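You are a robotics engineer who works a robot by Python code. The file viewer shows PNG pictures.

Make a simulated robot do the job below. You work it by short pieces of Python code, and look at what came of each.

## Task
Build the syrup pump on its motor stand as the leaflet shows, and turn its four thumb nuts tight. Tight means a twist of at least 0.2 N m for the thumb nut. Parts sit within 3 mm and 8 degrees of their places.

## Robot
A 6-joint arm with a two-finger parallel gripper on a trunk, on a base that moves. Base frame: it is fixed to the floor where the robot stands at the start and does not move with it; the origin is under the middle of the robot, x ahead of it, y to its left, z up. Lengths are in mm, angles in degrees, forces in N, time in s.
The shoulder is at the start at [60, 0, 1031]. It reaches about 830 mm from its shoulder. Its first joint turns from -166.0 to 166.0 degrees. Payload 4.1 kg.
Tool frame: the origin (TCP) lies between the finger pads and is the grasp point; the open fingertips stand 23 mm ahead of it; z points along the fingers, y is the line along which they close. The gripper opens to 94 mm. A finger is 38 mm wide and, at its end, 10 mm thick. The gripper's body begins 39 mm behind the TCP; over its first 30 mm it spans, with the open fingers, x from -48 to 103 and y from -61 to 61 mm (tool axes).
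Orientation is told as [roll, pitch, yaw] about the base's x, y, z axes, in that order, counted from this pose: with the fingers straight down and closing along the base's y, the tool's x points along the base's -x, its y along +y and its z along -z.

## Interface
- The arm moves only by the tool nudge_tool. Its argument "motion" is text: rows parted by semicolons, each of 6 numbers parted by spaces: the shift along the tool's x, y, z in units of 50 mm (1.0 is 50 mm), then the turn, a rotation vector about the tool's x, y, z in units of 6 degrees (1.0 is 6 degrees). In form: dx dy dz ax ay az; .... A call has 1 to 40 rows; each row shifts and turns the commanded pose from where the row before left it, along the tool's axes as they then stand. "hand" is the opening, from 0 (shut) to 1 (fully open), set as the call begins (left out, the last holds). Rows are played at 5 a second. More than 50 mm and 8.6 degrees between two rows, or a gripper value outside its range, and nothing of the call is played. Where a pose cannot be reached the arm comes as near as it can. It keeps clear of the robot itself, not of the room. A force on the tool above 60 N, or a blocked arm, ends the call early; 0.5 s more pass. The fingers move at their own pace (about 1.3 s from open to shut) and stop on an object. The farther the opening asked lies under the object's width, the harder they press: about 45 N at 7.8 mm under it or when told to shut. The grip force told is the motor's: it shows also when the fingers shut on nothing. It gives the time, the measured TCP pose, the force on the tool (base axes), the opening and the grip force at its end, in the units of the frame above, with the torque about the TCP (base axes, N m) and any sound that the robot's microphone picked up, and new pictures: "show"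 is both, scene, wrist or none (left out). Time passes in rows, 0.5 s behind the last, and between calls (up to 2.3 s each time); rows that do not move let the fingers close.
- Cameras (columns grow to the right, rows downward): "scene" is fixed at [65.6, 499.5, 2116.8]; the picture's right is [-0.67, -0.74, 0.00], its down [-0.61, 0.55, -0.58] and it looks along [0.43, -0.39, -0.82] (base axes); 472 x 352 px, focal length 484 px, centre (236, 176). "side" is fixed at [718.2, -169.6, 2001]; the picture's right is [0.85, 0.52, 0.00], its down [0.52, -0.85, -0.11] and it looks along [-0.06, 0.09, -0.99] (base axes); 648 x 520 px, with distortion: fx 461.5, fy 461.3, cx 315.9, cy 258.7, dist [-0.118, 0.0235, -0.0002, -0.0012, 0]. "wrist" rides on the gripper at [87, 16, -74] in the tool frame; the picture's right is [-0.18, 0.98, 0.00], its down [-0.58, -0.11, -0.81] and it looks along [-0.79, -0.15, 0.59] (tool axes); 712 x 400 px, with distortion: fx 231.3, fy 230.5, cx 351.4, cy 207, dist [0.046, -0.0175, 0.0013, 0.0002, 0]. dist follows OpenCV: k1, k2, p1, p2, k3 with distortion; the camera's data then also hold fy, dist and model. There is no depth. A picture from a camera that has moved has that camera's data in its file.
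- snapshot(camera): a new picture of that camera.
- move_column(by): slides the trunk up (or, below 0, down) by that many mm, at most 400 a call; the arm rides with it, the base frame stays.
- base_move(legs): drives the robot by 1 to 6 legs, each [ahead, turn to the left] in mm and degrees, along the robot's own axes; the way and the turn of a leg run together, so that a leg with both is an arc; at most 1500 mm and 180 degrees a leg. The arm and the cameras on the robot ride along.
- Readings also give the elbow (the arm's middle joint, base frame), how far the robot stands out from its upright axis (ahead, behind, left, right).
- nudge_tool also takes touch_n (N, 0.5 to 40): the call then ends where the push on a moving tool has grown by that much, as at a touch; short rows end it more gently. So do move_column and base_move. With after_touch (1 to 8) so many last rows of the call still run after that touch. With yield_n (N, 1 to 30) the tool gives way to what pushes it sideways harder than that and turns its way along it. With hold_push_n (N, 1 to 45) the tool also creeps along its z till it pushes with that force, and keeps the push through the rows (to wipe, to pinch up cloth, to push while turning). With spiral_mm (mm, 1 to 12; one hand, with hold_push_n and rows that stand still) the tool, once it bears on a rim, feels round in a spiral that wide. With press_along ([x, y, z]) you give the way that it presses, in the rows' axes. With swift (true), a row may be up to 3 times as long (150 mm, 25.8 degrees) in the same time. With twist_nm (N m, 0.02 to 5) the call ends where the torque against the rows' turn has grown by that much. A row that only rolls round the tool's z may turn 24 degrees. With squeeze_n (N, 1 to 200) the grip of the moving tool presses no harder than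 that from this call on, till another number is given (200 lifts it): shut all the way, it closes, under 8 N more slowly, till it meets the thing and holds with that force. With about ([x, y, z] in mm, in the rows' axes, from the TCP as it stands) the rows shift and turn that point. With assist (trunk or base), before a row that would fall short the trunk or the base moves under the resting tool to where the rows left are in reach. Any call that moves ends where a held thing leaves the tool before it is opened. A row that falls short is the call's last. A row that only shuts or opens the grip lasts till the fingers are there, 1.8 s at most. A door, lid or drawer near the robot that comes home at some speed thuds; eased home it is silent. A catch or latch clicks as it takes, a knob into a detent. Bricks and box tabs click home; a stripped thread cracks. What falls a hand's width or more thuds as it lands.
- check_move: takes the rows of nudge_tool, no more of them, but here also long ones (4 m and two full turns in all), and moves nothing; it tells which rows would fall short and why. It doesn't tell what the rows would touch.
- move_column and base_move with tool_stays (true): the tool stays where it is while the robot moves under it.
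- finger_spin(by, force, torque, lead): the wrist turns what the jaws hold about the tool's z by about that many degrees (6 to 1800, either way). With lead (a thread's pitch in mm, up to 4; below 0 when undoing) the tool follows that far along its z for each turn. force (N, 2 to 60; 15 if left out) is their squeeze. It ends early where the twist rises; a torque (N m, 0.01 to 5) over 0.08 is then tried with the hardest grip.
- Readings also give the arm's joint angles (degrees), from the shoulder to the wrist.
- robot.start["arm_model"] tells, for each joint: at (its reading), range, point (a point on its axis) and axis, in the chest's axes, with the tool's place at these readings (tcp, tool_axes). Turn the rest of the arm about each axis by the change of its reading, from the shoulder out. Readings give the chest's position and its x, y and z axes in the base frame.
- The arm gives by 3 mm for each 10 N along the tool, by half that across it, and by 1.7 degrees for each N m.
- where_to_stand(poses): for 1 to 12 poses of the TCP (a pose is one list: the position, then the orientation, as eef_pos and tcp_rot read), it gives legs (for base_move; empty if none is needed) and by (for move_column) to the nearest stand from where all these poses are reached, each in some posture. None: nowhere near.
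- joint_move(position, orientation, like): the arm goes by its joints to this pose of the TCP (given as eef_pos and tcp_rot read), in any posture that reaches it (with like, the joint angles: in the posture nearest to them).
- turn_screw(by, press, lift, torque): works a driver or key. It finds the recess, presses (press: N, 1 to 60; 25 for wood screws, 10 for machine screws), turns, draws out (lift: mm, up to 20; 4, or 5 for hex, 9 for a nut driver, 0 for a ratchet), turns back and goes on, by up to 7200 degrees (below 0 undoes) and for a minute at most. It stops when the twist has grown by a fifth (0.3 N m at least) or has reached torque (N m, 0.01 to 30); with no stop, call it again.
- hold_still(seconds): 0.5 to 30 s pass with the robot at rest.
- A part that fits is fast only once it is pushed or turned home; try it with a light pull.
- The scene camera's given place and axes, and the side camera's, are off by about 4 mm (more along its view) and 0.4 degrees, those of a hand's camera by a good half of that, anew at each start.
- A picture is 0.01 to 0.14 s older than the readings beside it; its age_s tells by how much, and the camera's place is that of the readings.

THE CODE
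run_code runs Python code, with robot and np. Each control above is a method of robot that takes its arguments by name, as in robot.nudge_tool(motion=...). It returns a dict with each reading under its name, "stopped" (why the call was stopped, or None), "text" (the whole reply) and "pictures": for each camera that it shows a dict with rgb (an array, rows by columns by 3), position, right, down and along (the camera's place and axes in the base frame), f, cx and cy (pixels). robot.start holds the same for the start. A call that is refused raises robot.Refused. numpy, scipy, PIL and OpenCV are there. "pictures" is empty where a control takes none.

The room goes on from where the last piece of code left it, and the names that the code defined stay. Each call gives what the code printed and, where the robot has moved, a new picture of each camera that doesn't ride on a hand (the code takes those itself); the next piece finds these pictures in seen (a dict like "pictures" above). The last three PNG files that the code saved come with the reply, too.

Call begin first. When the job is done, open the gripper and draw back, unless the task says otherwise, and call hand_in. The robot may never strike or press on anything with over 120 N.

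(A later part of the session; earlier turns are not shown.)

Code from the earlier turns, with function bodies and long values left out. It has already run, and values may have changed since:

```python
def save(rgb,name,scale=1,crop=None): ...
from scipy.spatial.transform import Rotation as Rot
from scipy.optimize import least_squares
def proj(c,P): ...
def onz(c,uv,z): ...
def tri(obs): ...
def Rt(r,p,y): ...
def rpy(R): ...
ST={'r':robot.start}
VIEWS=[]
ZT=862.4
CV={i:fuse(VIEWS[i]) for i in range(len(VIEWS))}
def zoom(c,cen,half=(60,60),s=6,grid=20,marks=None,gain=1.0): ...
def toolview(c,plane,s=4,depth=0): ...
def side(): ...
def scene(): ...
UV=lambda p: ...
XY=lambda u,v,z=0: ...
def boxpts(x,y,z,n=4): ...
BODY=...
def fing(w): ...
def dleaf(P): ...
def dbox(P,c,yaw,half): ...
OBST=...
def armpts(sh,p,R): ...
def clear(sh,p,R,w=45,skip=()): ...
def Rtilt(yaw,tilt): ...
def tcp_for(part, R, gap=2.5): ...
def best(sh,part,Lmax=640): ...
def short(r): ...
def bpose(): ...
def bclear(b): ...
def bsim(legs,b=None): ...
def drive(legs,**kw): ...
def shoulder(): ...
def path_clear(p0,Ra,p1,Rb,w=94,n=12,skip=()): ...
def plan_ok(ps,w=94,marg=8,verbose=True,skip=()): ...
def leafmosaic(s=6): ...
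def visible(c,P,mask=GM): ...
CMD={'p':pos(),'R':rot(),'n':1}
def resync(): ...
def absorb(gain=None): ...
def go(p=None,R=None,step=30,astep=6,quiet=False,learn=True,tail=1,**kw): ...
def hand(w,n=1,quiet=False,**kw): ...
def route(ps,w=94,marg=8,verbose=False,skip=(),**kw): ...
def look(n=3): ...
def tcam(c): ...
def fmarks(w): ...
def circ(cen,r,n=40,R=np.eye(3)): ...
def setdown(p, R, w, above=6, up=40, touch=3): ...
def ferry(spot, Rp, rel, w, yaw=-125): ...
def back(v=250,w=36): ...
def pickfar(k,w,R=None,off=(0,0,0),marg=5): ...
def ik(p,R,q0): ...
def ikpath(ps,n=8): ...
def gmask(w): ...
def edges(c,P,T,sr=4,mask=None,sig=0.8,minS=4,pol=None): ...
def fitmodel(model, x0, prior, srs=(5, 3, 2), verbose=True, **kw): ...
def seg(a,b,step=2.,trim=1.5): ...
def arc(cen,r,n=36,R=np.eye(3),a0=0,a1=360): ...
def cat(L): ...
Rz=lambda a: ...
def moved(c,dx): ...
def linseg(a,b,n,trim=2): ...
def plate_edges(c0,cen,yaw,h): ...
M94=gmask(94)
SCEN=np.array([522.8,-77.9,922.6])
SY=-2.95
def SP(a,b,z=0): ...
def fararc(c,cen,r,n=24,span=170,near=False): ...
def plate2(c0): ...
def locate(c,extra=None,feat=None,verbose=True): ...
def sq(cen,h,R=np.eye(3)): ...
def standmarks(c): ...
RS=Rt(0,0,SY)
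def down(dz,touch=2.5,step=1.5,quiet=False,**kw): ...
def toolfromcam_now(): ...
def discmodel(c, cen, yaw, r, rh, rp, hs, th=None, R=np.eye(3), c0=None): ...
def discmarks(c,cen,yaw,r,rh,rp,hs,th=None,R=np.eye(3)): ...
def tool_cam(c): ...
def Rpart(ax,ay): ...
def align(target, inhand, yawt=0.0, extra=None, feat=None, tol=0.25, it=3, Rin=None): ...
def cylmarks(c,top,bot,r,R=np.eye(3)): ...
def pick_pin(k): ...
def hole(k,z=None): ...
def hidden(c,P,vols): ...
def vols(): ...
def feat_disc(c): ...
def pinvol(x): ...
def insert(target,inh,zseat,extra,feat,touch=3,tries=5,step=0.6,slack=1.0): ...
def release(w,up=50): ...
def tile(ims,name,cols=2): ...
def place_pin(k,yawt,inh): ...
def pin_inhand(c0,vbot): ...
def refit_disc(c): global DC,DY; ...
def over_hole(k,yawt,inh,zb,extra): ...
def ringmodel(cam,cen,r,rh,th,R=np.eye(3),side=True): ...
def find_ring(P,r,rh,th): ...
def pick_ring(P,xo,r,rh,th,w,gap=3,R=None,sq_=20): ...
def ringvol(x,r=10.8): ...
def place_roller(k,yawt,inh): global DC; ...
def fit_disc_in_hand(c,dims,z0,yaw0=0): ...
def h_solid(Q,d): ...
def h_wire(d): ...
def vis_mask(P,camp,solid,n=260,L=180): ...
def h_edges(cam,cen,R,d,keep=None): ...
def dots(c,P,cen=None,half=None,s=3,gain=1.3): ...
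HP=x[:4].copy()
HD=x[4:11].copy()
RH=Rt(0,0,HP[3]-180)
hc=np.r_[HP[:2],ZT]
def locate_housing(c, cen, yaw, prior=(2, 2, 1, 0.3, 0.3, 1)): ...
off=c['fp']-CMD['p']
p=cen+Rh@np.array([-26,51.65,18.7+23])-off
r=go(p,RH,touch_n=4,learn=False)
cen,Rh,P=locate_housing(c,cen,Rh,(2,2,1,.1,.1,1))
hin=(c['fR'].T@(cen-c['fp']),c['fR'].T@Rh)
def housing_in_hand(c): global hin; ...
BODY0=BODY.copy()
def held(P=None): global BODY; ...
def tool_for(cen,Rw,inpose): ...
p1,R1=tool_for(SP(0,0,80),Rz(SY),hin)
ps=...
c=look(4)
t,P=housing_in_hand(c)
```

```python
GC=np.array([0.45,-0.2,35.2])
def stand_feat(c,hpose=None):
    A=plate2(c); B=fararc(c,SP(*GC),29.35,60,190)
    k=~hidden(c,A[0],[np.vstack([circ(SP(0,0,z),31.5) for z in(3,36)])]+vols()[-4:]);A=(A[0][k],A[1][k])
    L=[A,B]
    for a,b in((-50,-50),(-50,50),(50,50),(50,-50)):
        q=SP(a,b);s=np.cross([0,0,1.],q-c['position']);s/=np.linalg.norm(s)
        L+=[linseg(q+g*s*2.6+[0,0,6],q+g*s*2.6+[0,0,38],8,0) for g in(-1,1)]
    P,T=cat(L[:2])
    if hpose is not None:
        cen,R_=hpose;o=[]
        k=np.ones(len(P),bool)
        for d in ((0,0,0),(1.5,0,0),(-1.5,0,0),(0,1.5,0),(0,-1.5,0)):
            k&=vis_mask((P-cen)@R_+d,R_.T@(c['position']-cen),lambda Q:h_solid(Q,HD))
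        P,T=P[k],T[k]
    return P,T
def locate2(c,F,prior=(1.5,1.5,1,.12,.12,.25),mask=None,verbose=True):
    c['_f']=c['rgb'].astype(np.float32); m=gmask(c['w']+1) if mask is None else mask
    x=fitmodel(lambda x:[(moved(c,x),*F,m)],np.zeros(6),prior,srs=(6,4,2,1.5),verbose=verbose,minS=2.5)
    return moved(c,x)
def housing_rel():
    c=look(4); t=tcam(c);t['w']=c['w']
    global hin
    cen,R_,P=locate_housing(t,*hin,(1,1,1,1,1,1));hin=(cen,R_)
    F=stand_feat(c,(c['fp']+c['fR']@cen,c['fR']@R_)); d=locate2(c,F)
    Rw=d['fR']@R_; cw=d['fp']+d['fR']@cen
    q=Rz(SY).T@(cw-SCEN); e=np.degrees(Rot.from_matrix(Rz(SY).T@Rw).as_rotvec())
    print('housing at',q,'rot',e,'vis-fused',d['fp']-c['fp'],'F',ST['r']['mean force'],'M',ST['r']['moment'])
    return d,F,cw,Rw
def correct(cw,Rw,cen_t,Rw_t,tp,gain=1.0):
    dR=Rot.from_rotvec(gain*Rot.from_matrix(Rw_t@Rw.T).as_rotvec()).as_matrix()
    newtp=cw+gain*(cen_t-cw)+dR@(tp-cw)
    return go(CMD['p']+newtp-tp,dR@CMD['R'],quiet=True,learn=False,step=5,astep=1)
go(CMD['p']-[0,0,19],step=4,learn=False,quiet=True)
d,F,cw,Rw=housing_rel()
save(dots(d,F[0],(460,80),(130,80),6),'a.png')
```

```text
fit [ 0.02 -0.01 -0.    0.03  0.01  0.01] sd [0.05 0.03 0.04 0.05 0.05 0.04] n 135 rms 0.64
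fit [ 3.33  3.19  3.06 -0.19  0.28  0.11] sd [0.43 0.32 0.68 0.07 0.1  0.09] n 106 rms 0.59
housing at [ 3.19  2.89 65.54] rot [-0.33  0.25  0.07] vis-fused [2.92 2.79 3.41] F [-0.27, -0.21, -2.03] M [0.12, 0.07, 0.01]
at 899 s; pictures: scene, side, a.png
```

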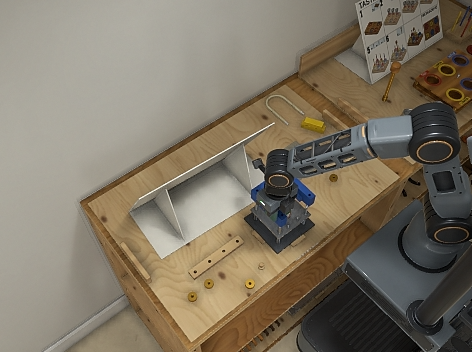

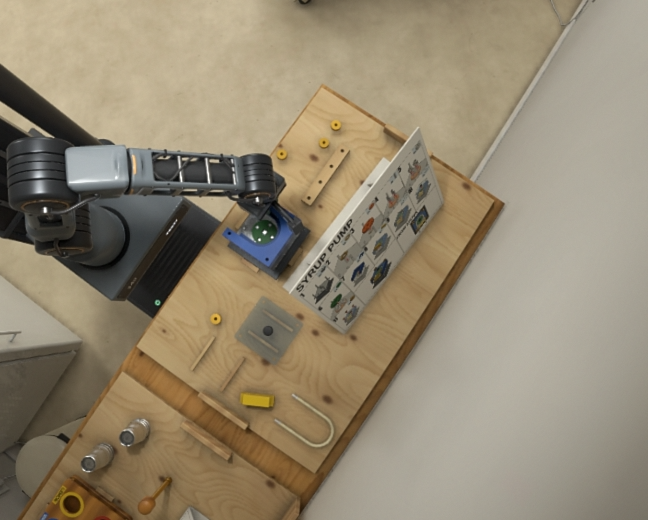

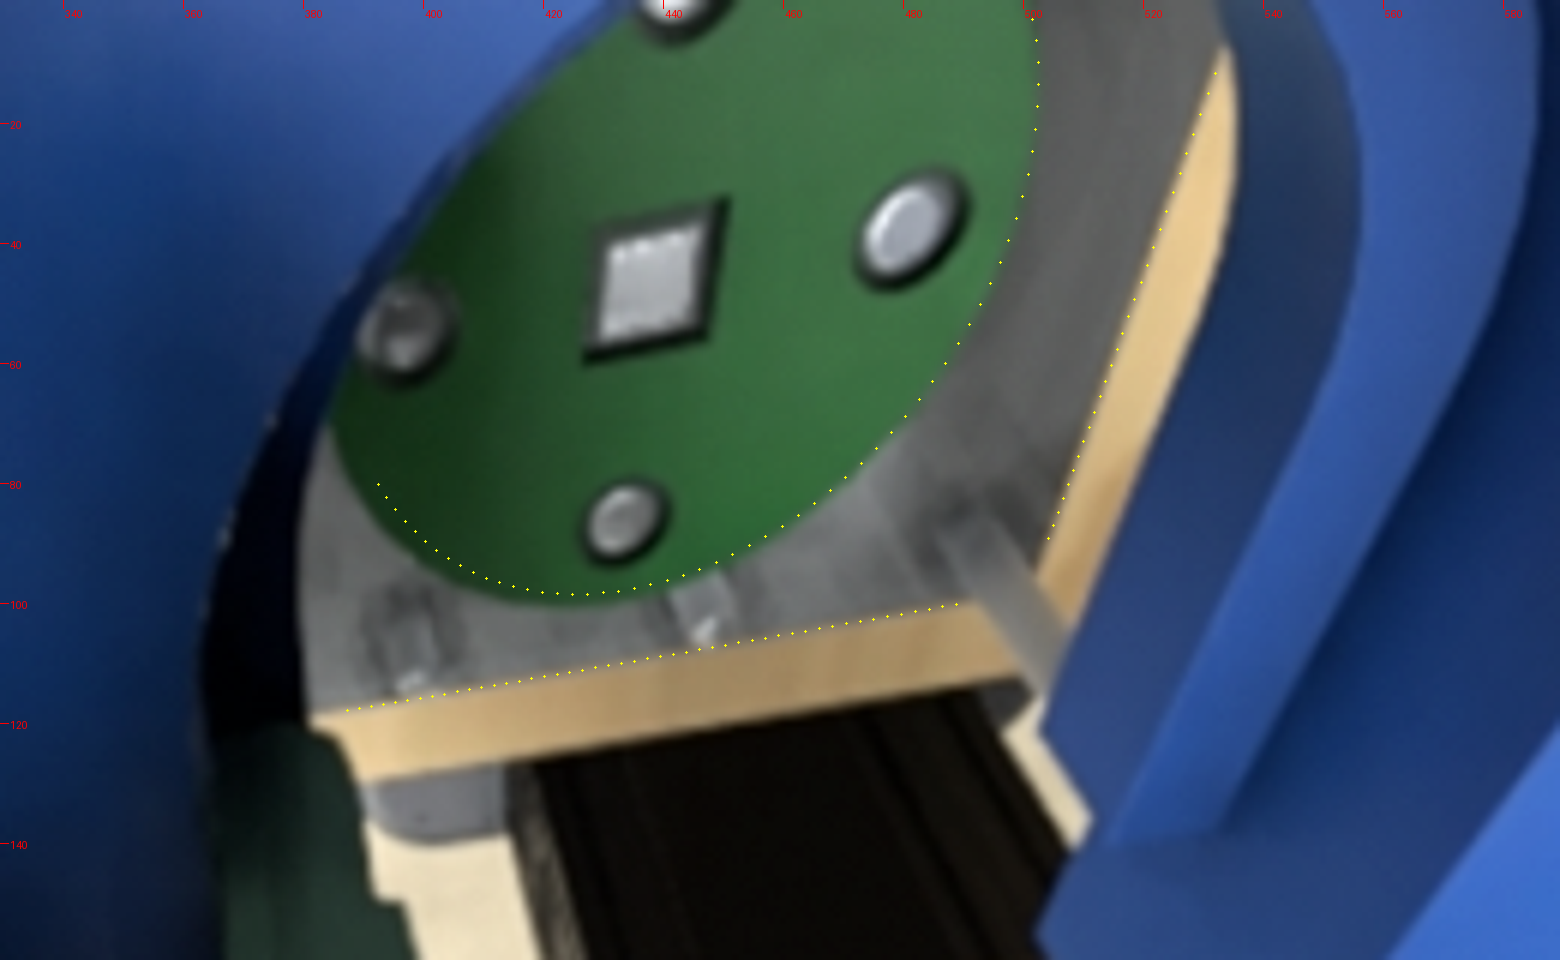

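```python
c=CV[len(VIEWS)-1]
Ps=np.array([SP(0.2,0,37.7),SP(-20.5,0,35),SP(0.5,-21.2,35),SP(0.5,20.8,35),SP(-50,-18,12.5),SP(-50,18,12.5)]);uv=np.array([(437.8,46.7),(433.5,86.5),(481.2,37.5),(396.5,55.3),(447,104.2),(398.2,113.2)])
print(proj(c,Ps)-uv); print(proj(d,Ps)-uv)
s=least_squares(lambda x:np.r_[(proj(moved(c,x),Ps)-uv).ravel()/.6,x/[2,2,1,.12,.12,.25]],np.zeros(6));print(s.x,s.fun[:12]*.6)
c2=moved(c,s.x)
tile([dots(c,F[0],(460,70),(90,70),5),dots(c2,F[0],(460,70),(90,70),5)],'a.png')
```

```text
[[ 0.2   0.41]
 [-0.68 -2.21]
 [-0.96 -2.58]
 [ 0.46 -2.31]
 [ 0.8  -0.45]
 [ 0.58 -0.81]]
[[ 3.55  1.94]
 [ 2.25 -1.9 ]
 [ 1.14 -0.66]
 [ 4.82 -1.03]
 [ 2.63 -0.81]
 [ 3.36 -1.31]]
[ 0.31  0.03 -0.87 -0.01  0.01  0.12] [ 0.26  1.9  -0.71 -0.86 -0.85 -1.    0.45 -0.95  0.69  0.7   0.44  0.23]
at 899 s; pictures: a.png
```

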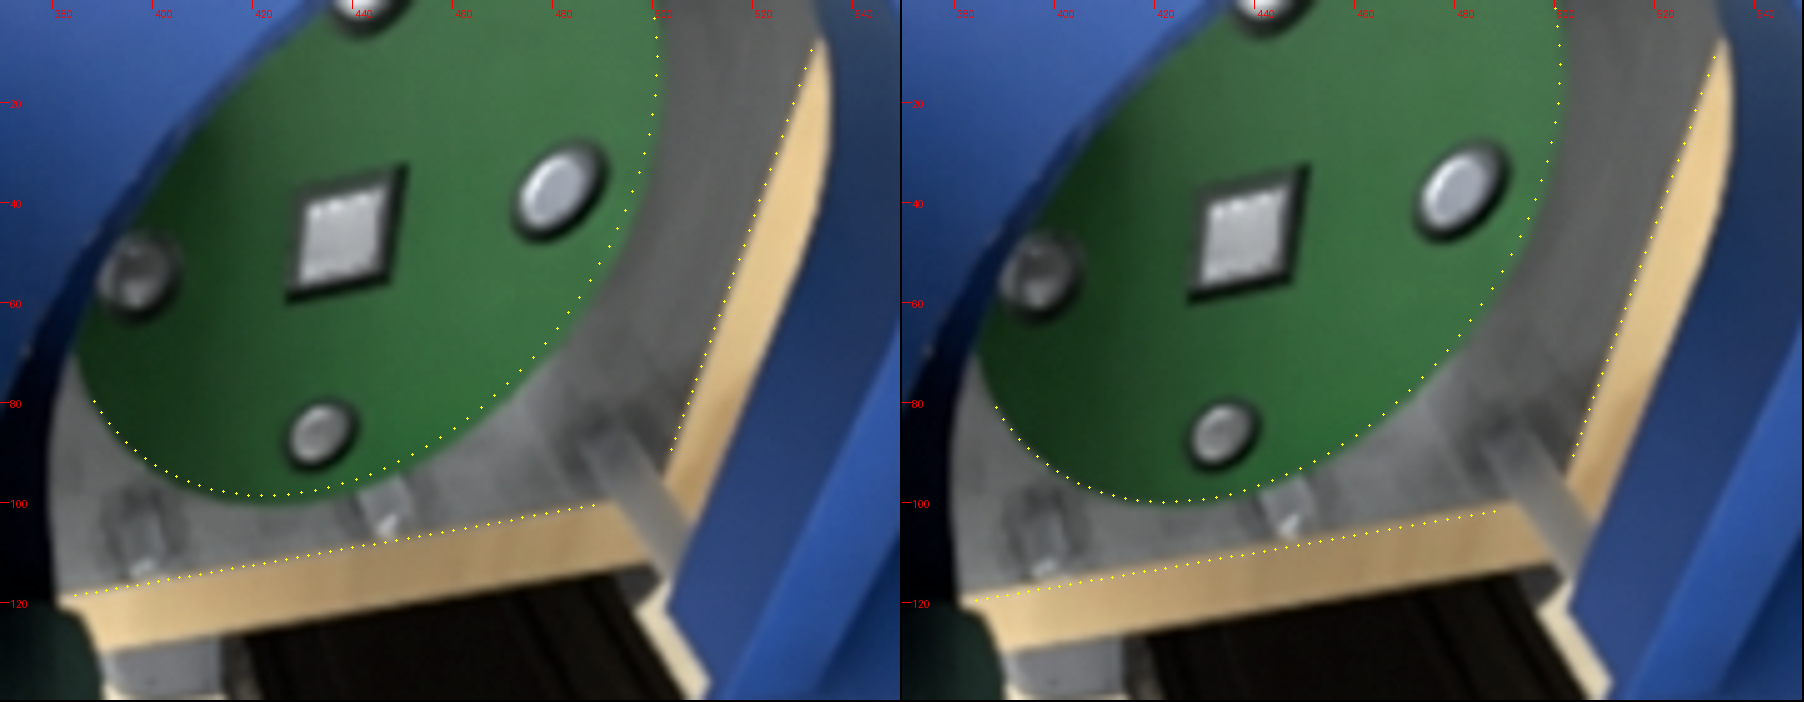

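```python
def stand_feat(c,hpose=None):
    P,T=plate2(c)
    k=~hidden(c,P,[np.vstack([circ(SP(0,0,z),31.5) for z in(3,37)])]+vols()[-4:])
    if hpose is not None:
        cen,R_=hpose
        for d in ((0,0,0),(1.5,0,0),(-1.5,0,0),(0,1.5,0),(0,-1.5,0)):
            k&=vis_mask((P-cen)@R_+d,R_.T@(c['position']-cen),lambda Q:h_solid(Q,HD))
    return P[k],T[k]
def housing_rel():
    c=look(4); t=tcam(c);t['w']=c['w']
    global hin
    cen,R_,P=locate_housing(t,*hin,(1,1,1,1,1,1));hin=(cen,R_)
    F=stand_feat(c,(c['fp']+c['fR']@cen,c['fR']@R_)); d=locate2(c,F,(1.2,1.2,.5,.08,.08,.2))
    Rw=d['fR']@R_; cw=d['fp']+d['fR']@cen
    q=Rz(SY).T@(cw-SCEN); e=np.degrees(Rot.from_matrix(Rz(SY).T@Rw).as_rotvec())
    print('housing at',q,'rot',e,'vis-fused',d['fp']-c['fp'],'F',ST['r']['mean force'],'M',ST['r']['moment'])
    return d,F,cw,Rw
d,F,cw,Rw=housing_rel()
go(CMD['p']-[0,0,3],step=1,learn=False,quiet=True)
d,F,cw,Rw=housing_rel()
save(dots(d,F[0],(460,80),(130,80),5),'a.png')
```

```text
fit [ 0.    0.    0.    0.01 -0.   -0.  ] sd [0.05 0.03 0.04 0.05 0.05 0.04] n 136 rms 0.65
fit [-0.24  0.32  0.    0.01  0.    0.02] sd [0.47 0.43 0.47 0.07 0.08 0.1 ] n 74 rms 0.36
housing at [ 0.25  0.42 62.07] rot [-0.11 -0.02 -0.02] vis-fused [-0.25  0.31  0.01] F [-0.11, 0.3, -2.24] M [0.09, 0.09, -0.02]
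fit [-0.    0.01 -0.    0.    0.02  0.  ] sd [0.05 0.03 0.04 0.05 0.05 0.04] n 136 rms 0.66
fit [-0.76 -0.43  0.13  0.    0.01  0.05] sd [0.47 0.43 0.47 0.07 0.08 0.1 ] n 72 rms 0.37
housing at [-0.87  0.04 57.83] rot [-0.12 -0.02  0.01] vis-fused [-0.8  -0.51  0.15] F [0.27, -0.09, -2.11] M [0.1, 0.1, 0.0]
at 901 s; pictures: scene, side, a.png
```

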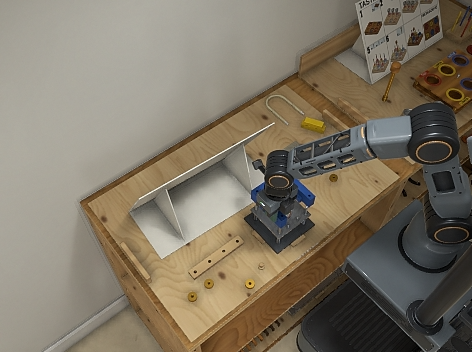

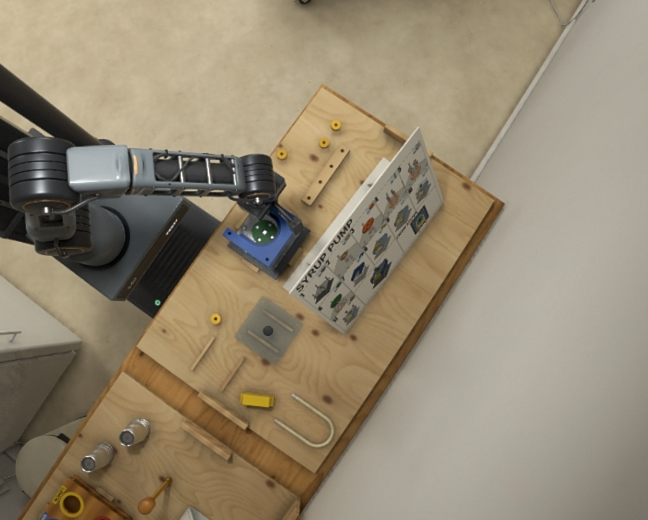

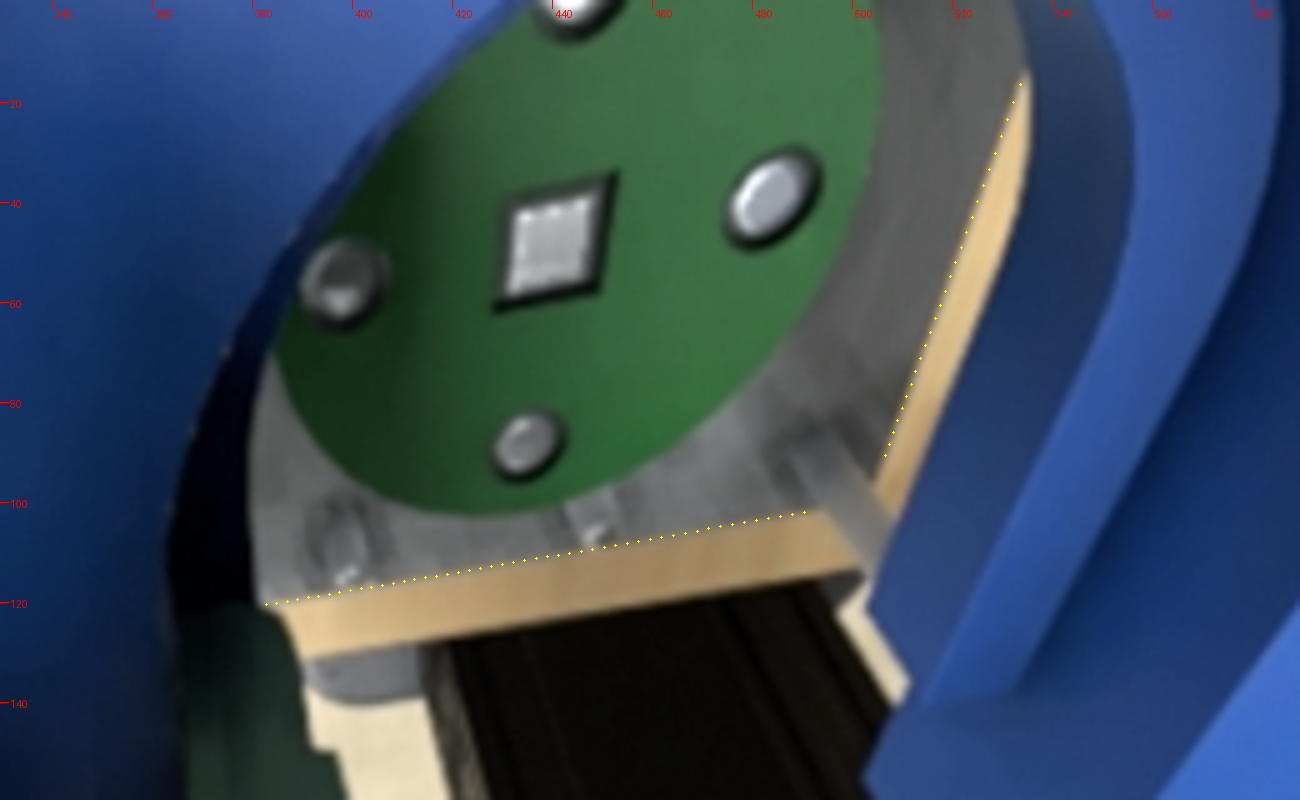

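```python
go(CMD['p']+Rz(SY)@np.array([0.3,0,0]),learn=False,quiet=True)
r=down(12,3,0.5)
d,F,cw,Rw=housing_rel()
save(dots(d,F[0],(460,100),(130,100),5),'a.png')
```

```text
down free  z 1010.1 tip over plate 64.5 F [0.0, -1.1, -2.0] M [0.11, 0.1, 0.0] w 20.3 []
fit [ 0.03 -0.03 -0.01  0.06  0.    0.02] sd [0.05 0.03 0.04 0.05 0.06 0.04] n 135 rms 0.67
fit [ 0.28 -0.01 -0.04  0.   -0.01  0.01] sd [0.48 1.2  0.48 0.08 0.08 0.12] n 45 rms 0.39
housing at [-0.32  1.27 47.68] rot [-0.05 -0.04 -0.03] vis-fused [ 0.29 -0.02 -0.04] F [-0.45, 0.32, -1.88] M [0.12, 0.09, 0.03]
at 907 s; pictures: scene, side, a.png
```

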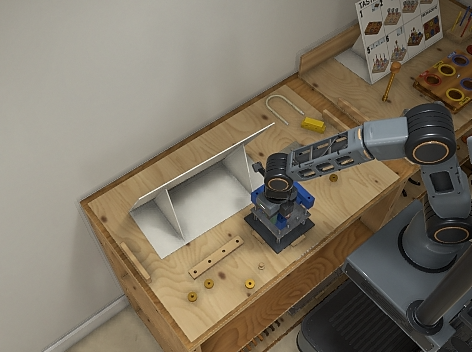

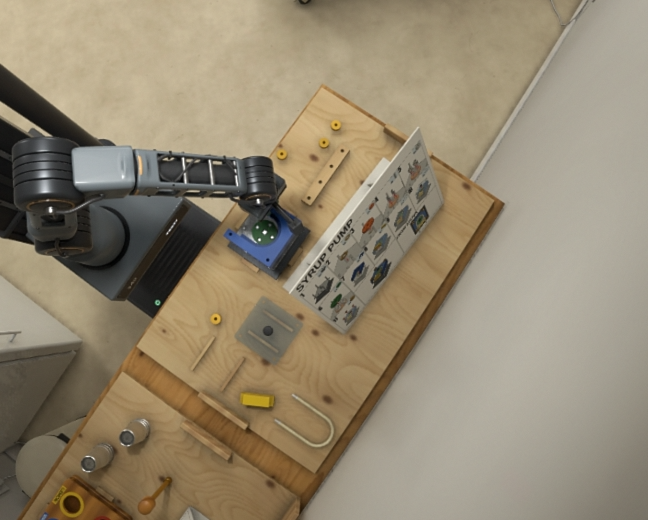

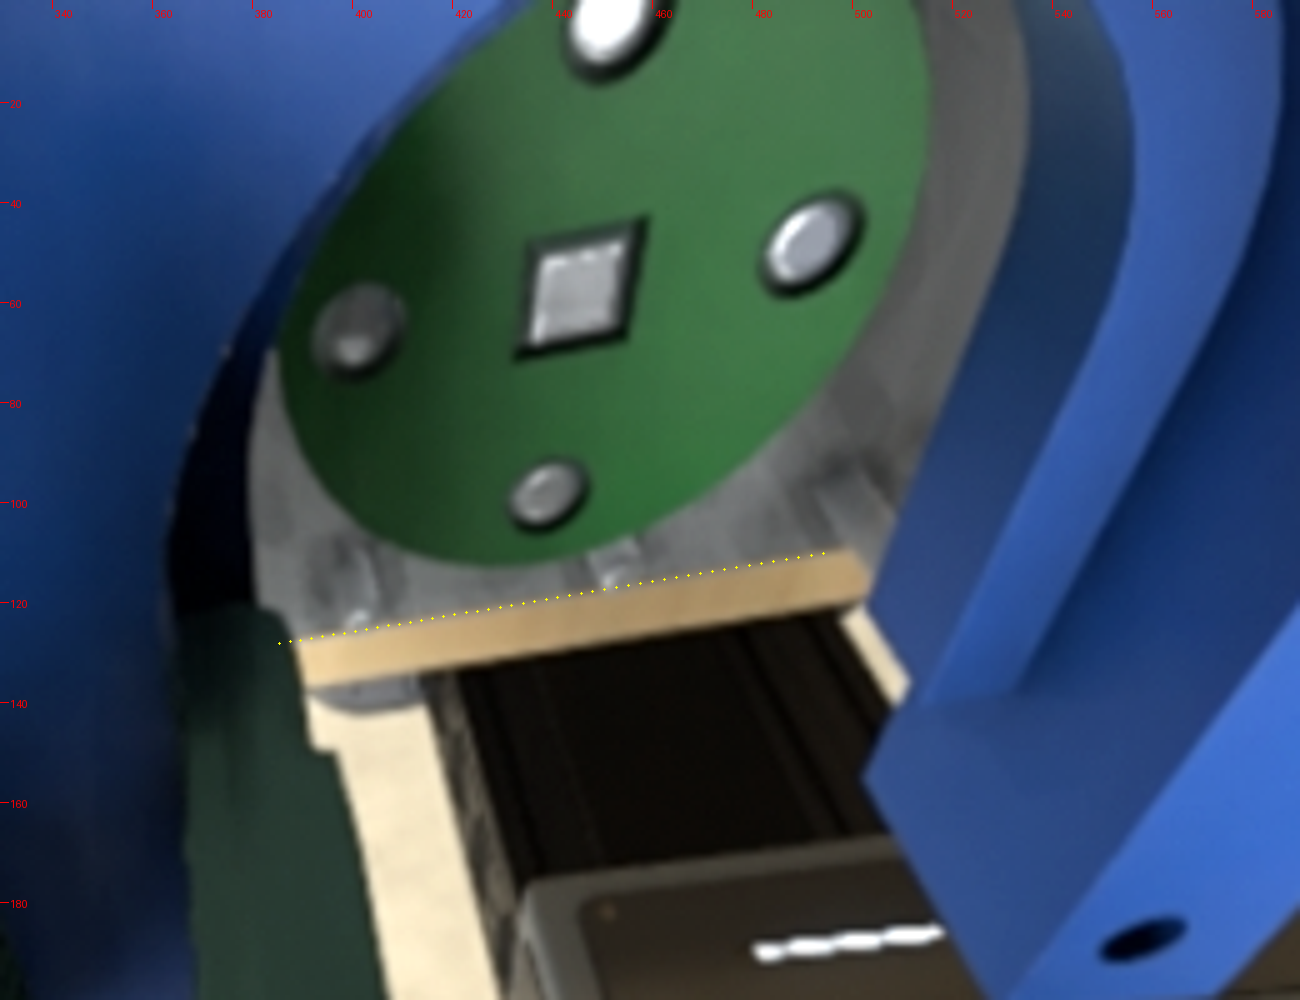

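```python
r=down(25,4,1.0)
if not r['stopped']: r=down(27,5,1.0)
c=look(); print(ST['r']['mean force'],ST['r']['moment'], 'housing bottom over plate',(c['fp']+c['fR']@hin[0]-SCEN))
save(c['rgb'],'a.png',2)
```

```text
down free  z 985.1 tip over plate 39.5 F [-1.6, -0.2, -1.7] M [0.1, 0.08, 0.01] w 20.3 []
down TOUCH  z 964.7 tip over plate 19.1 F [-0.3, 0.6, -1.7] M [0.16, 0.06, -0.01] w 20.3 []
[0.11, -0.17, -1.91] [0.1, 0.07, 0.0] housing bottom over plate [-0.28 -0.08  0.41]
at 919 s; pictures: scene, side, a.png
```

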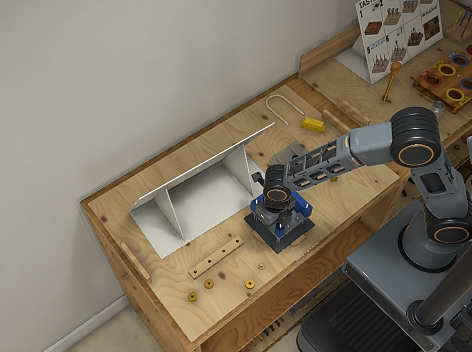

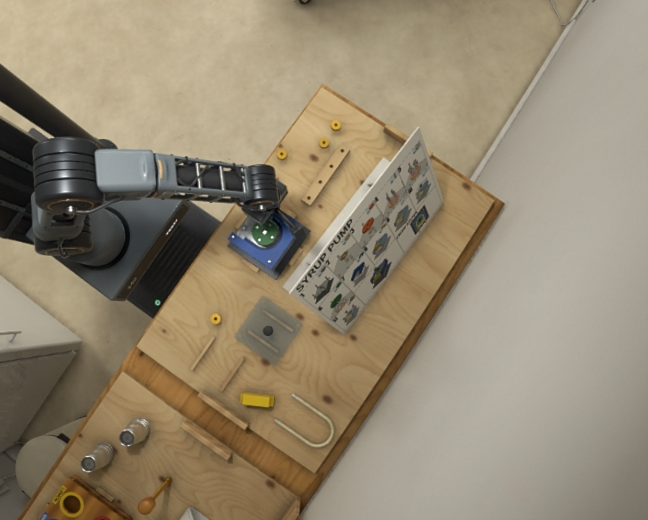

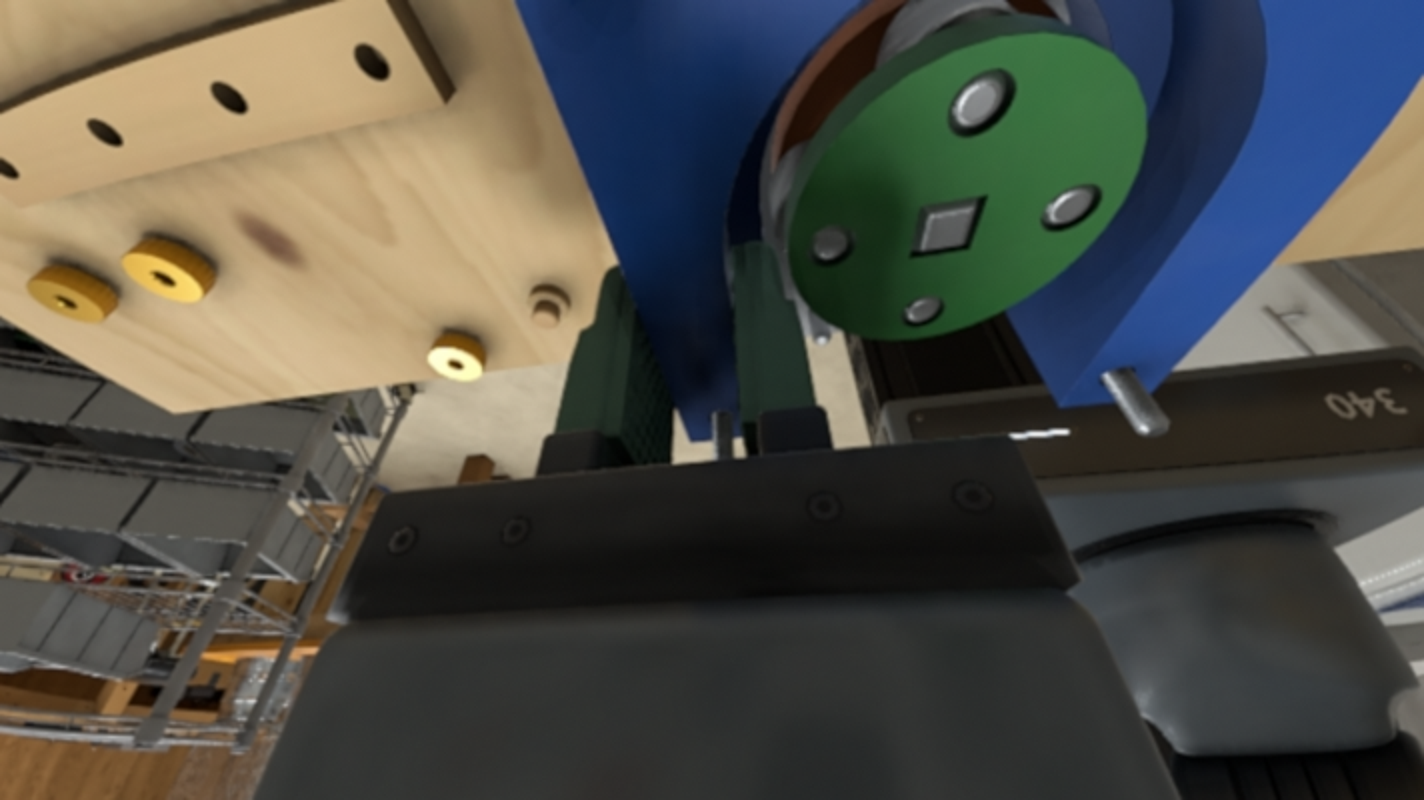

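```python
hand(23.8,n=3); held()
go(CMD['p']+Rz(SY)@np.array([-6,0,1]),step=2,learn=False)
go(CMD['p']+[0,0,30],step=4,learn=False,touch_n=4)
go(np.r_[CMD['p'][:2],1035],quiet=True)
route([(SP(-25,0,112),Rt(0,0,90)),(SP(-25,0,105),RS)],w=30); hand(94,quiet=True)
c=look(4); cen,Rh,P=locate_housing(c,SCEN,SY,(2,2,1,.1,.1,.5)); print(Rz(SY).T@(cen-SCEN),np.degrees(Rot.from_matrix(Rz(SY).T@Rh).as_rotvec()))
save(zoom(c,(356,110),(150,110),4),'a.png')
tile([zoom(CV[157],(355,70),(70,45),6),zoom(CV[156],(445,50),(80,50),5),zoom(CV[158],(335,62),(65,65),5),zoom(CV[161],(385,107),(65,45),6)],'b.png')
```

```text
t 919.5 pos [500.5, -24.1, 964.5] rot [0.1, -0.2, 177.0] F [0.4, -0.1, 1.0] M [-0.01, 0.03, -0.03] w 23.5 g 0.0 | stop: None ['mean force: [-0.21, 0.85, -0.78]', "joints allow a turn about the tool's z of: [310.0, -30.0]"]
t 920.8 pos [494.0, -25.3, 966.7] rot [0.1, -0.2, 177.0] F [-1.0, -0.7, -0.4] M [0.02, 0.0, -0.01] w 23.5 g 0.0 | stop: None ["joints allow a turn about the tool's z of: [310.0, -30.0]"]
t 923.1 pos [493.5, -25.7, 997.1] rot [0.1, -0.2, 177.0] F [0.2, 0.1, 0.7] M [0.02, -0.03, 0.0] w 23.5 g 0.0 | stop: None ["joints allow a turn about the tool's z of: [310.0, -30.0]"]
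fit [ 0.11  0.43  0.83 -0.    0.11 -0.03] sd [0.05 0.04 0.07 0.07 0.05 0.04] n 236 rms 0.67
[0.09 0.43 0.83] [-0.01  0.11 -0.03]
at 933 s; pictures: scene, side, a.png, b.png
```

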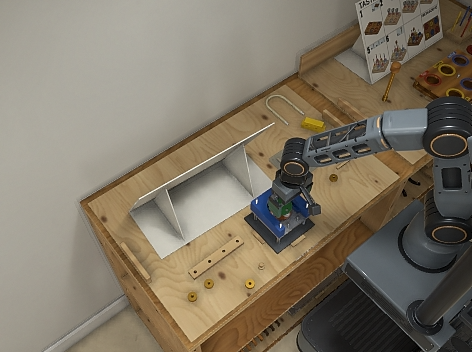

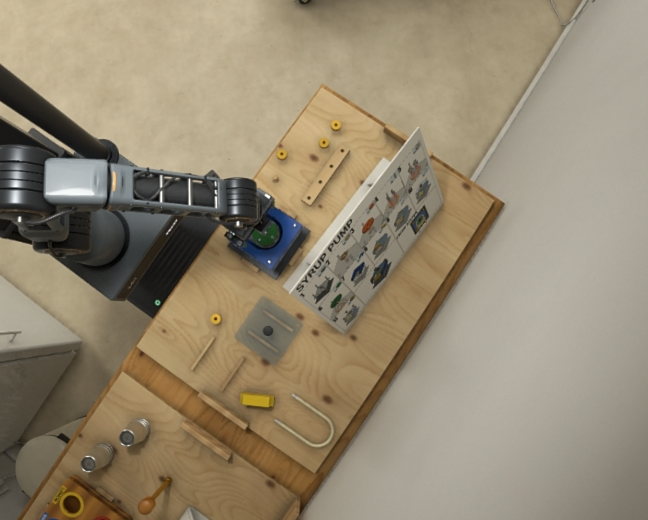

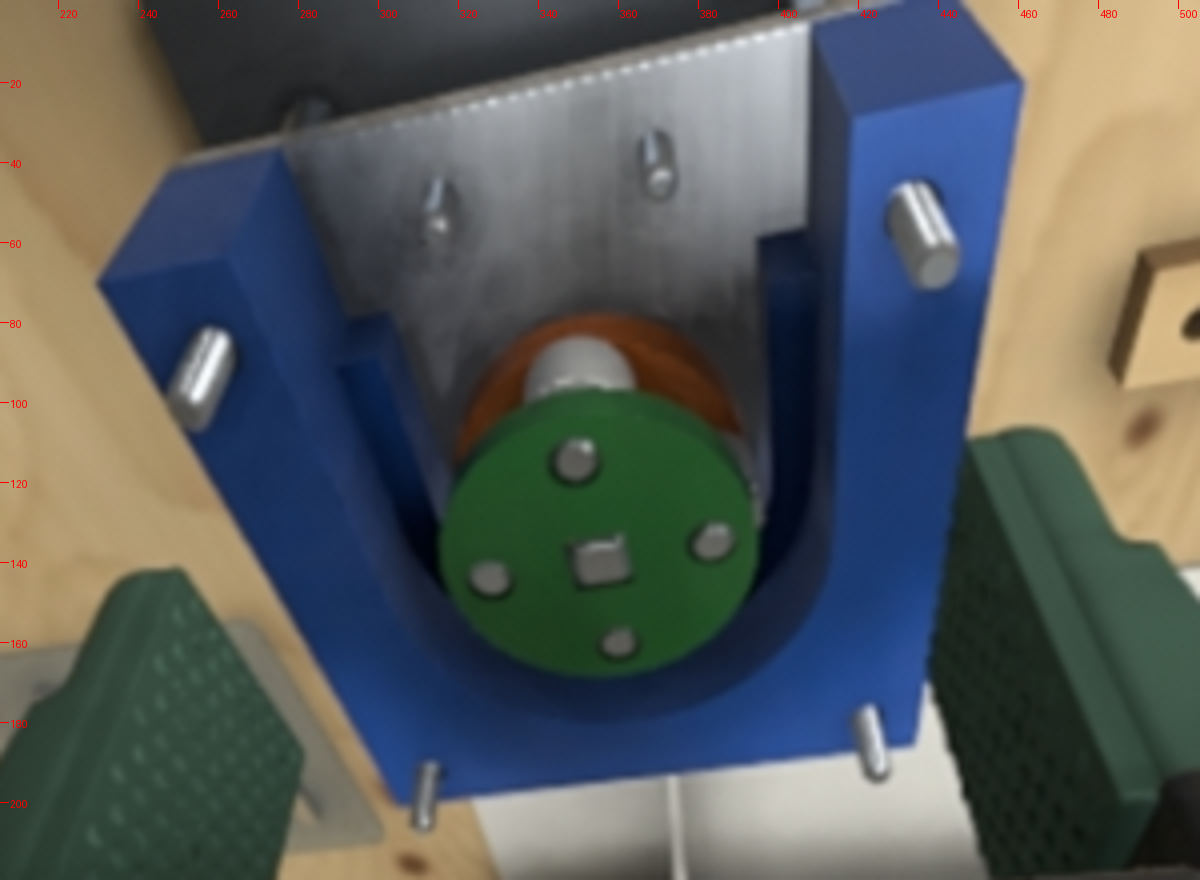

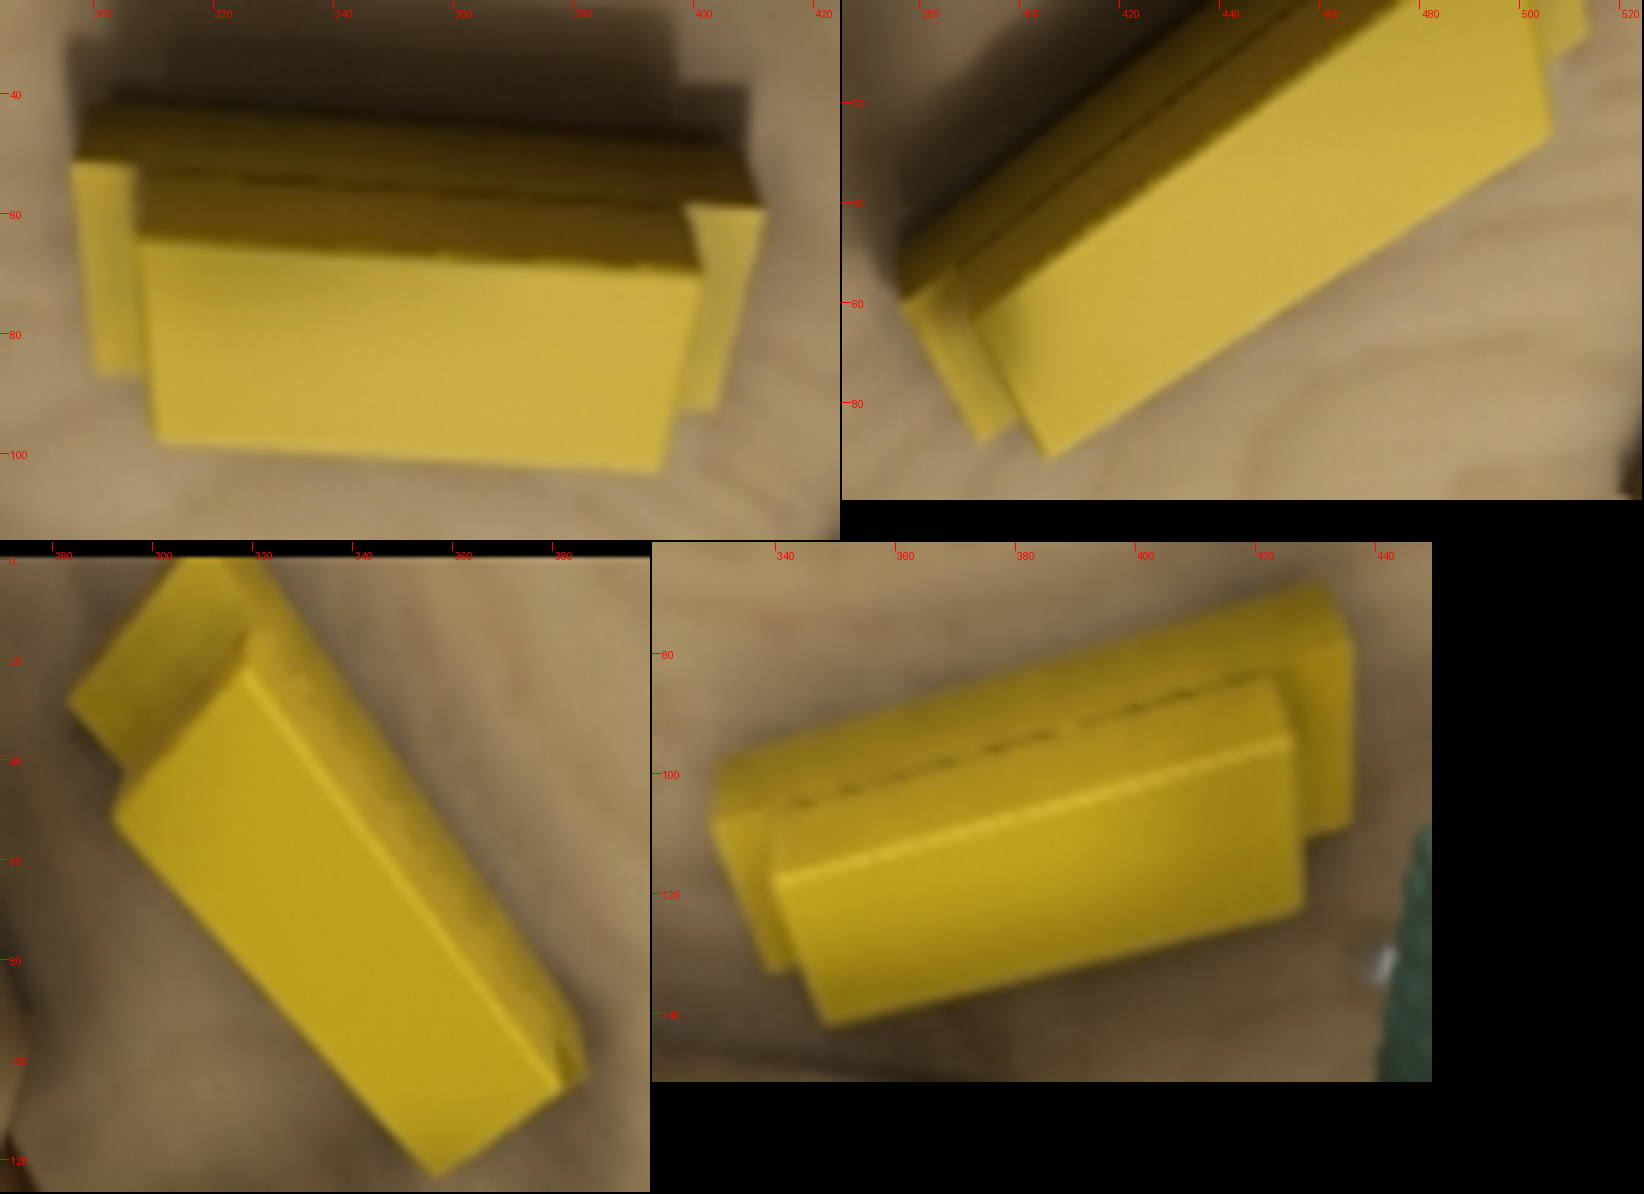

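```python
def y_solid(Q,d):
    w,l1,z1,l2,z2=d;a,b,z=np.abs(Q[...,0]),np.abs(Q[...,1]),Q[...,2];e=.15
    return (a<w-e)&(z>e)&(((b<l1-e)&(z<z1-e))|((b<l2-e)&(z<z2-e)))
def y_wire(d):
    w,l1,z1,l2,z2=d;L=[]
    for s in(-1,1):
        L+=[linseg((s*w,-l1,0),(s*w,l1,0),20),linseg((s*w,-l2,z2),(s*w,l2,z2),20)]
        L+=[linseg((-w,s*l1,z),(w,s*l1,z),8) for z in(0,z1)]+[linseg((-w,s*l2,z2),(w,s*l2,z2),8)]
        for q in(-1,1): L+=[linseg((q*w,s*l1,0),(q*w,s*l1,z1),5),linseg((q*w,s*l2,z1),(q*w,s*l2,z2),5),linseg((q*w,s*l2,z1),(q*w,s*l1,z1),3)]
    return cat(L)
def y_edges(cam,cen,R,d,keep=None):
    P,T=y_wire(d)
    if keep is None: keep=vis_mask(P,R.T@(cam['position']-cen),lambda Q:y_solid(Q,d),200,100)
    return cen+P[keep]@R.T,T[keep]@R.T,keep
top=[tri([(CV[157],a),(CV[161],b)]) for a,b in (((307.5,64.5),(427.8,122.8)),((401.5,70),(348.7,142)),((394.5,103),(339.8,118)),((310.5,98),(425.7,94.8)))]
print(top); T4=np.array([t[0] for t in top]); yc=T4.mean(0); dv=(T4[0]+T4[3]-T4[1]-T4[2])/2; ya=np.degrees(np.arctan2(dv[1],dv[0]));print(yc,ya,np.linalg.norm(dv))
yi=[153,156,157,158,160,161]
x=np.r_[yc[:2],ZT,ya-90,12,40.5,16,32,yc[2]-ZT,np.zeros(3*len(yi))]
for it in range(2):
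    keeps={i:y_edges(CV[i],x[:3],Rz(x[3]),x[4:9])[2] for i in yi}
    def model(x): return [(moved(CV[i],x[9+3*k:12+3*k]),*y_edges(CV[i],x[:3],Rz(x[3]),x[4:9],keeps[i])[:2],M94) for k,i in enumerate(yi)]
    x0=x.copy();x0[9:]=0;x0[2]=ZT
    x=fitmodel(model,x0,np.r_[3,3,.5,2,1,2,2,2,3,np.full(3*len(yi),.7)],srs=(4,3,2) if it==0 else (2,1.5),verbose=False,minS=2.5);print(x[:9])
YP=x[:4].copy();YD=x[4:9].copy()
tile([dots(m[0],m[1],s=4) for m in model(x)],'a.png',3)
```

```text
[(array([ 740.78, -421.81,  895.04]), array([0.26, 0.26])), (array([ 684.96, -448.96,  894.63]), array([0.55, 0.55])), (array([ 674.95, -428.53,  894.72]), array([0.38, 0.38])), (array([ 730.67, -401.83,  894.78]), array([0.69, 0.69]))]
[ 707.84 -425.28  894.79] 25.774318333224564 61.92848411996519
[ 707.94 -425.49  862.28  -64.2    11.87   40.37   16.21   31.25   31.48]
[ 707.95 -425.53  862.33  -64.18   11.99   40.43   16.01   31.17   31.09]
at 933 s; pictures: a.png
```

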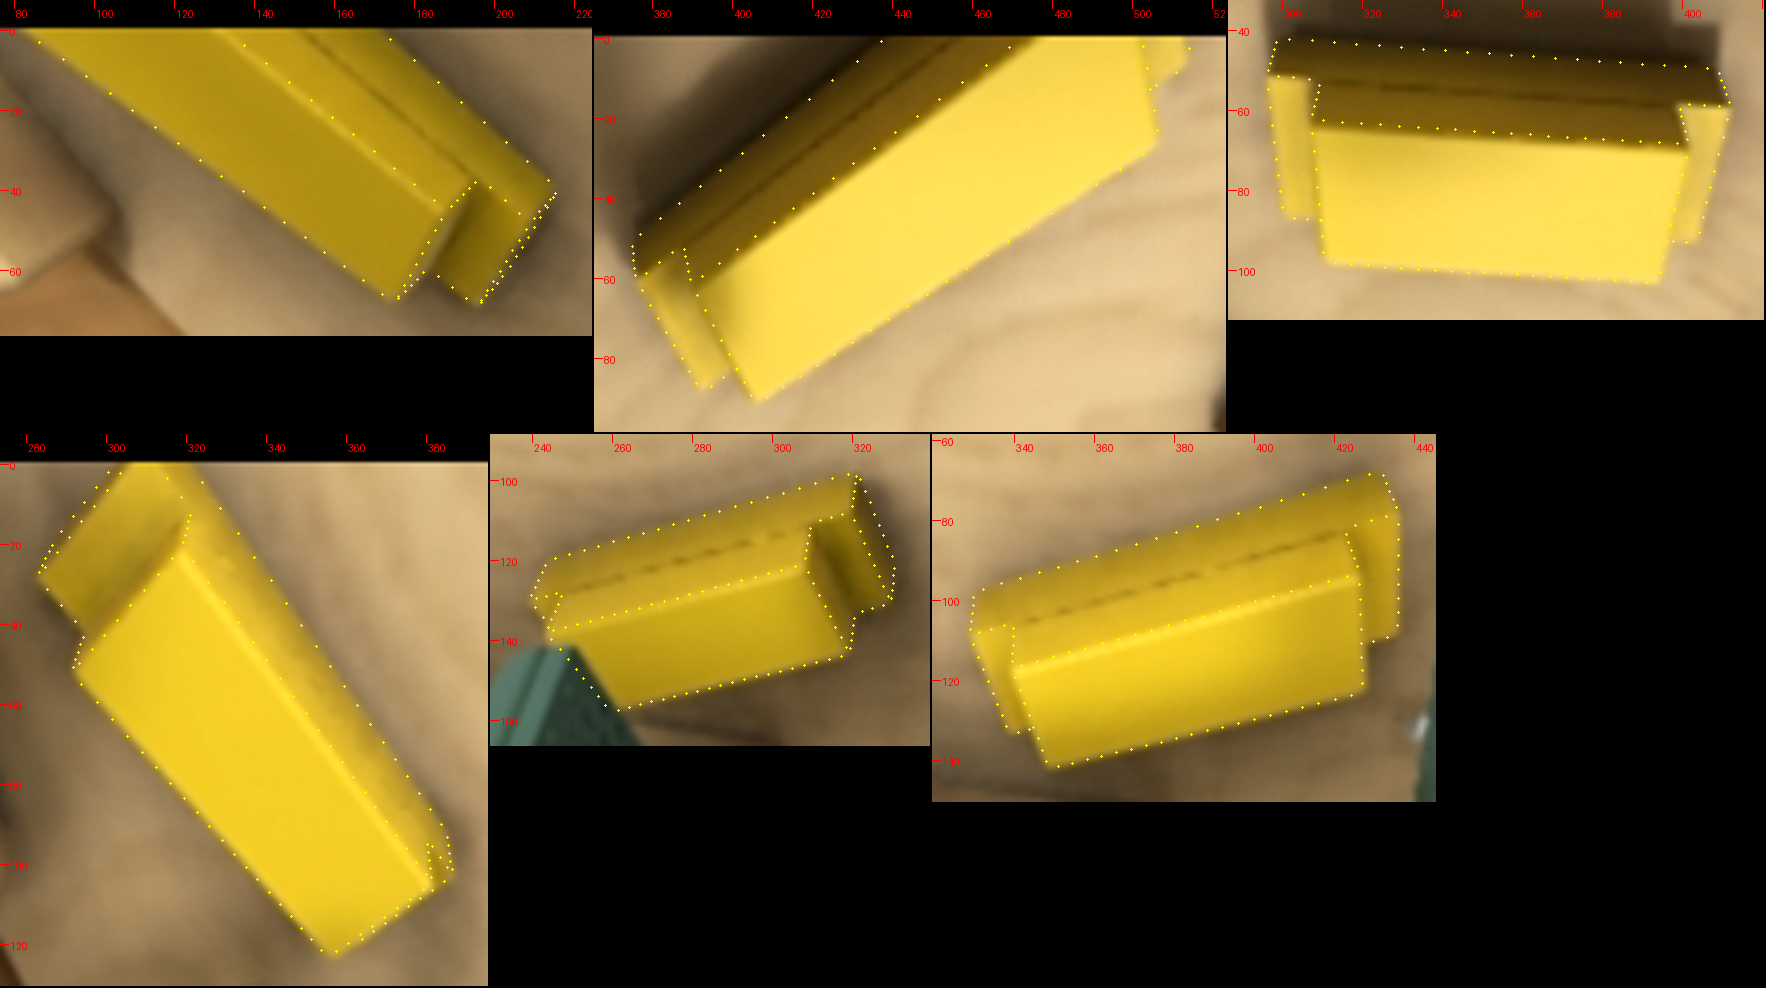

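```python
for uv in ((315.1,55.1),(370.4,44.6)): print(Rh.T@(onz(c,uv,cen[2]+12.5)-cen))
for uv in ((439.5,66.5),(252.8,103.5),(424.5,192),(311.5,204.5)): print('stud',Rh.T@(onz(c,uv,cen[2]+55.4)-cen))
YD[4]=31.7
RY=Rt(0,0,YP[3]+90); yc=np.r_[YP[:2],ZT]
hand(40,quiet=True)
p=yc+[0,0,31.7-5+23]
route([(XY(560,-300,1040),RS),(p+[0,0,90],RY),(p+[0,0,22],RY)],w=40)
def locate_yellow(c,cen,R_,prior,srs=(5,3,2,1.5)):
    c['_f']=c['rgb'].astype(np.float32);m=gmask(c['w']+1)
    mk=lambda x:(cen+x[:3],Rot.from_rotvec(np.radians(x[3:])).as_matrix()@R_)
    keep=y_edges(c,cen,R_,YD)[2]
    x=fitmodel(lambda x:[(c,*y_edges(c,*mk(x),YD,keep)[:2],m)],np.zeros(6),prior,srs=srs,minS=2.5)
    return (*mk(x),y_edges(c,*mk(x),YD,keep)[0])
c=look(); cy,Ry_,P=locate_yellow(c,yc,Rz(YP[3]),(2,2,.7,.1,.1,1)); off=c['fp']-CMD['p']; z1=dots(c,P,s=4)
p=cy+[0,0,31.7-5+23]-off; RY=Rt(0,0,np.degrees(np.arctan2(Ry_[1,0],Ry_[0,0]))+90)
r=go(p,RY,touch_n=4,learn=False); assert not r['stopped']
c=look(); cy,Ry_,P=locate_yellow(c,cy,Ry_,(2,2,1,.1,.1,1)); print('tip in block frame',Ry_.T@(c['fp']+23*c['fR'][:,2]-cy))
tile([z1,dots(c,P,s=4)],'a.png')
```

```text
[-51.4  -17.49  12.4 ]
[-50.62  17.7   12.4 ]
stud [-50.43  49.49  55.31]
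stud [-49.82 -50.04  55.3 ]
stud [47.05 49.06 55.5 ]
stud [ 46.44 -48.59  55.49]
fit [-0.38  0.21 -0.09 -0.09 -0.08 -1.36] sd [0.1  0.06 0.19 0.09 0.09 0.11] n 91 rms 0.92
t 941.2 pos [707.9, -427.7, 914.4] rot [0.2, 0.0, 24.6] F [0.5, -0.5, -0.4] M [-0.05, -0.02, 0.0] w 39.8 g 0.2 | stop: None ["joints allow a turn about the tool's z of: [210.0, -130.0]"]
fit [ 0.31 -0.81  0.91 -0.03  0.01  0.45] sd [0.09 0.05 0.16 0.09 0.09 0.09] n 97 rms 0.90
tip in block frame [ 1.26 -1.18 27.14]
at 942 s; pictures: scene, side, a.png
```

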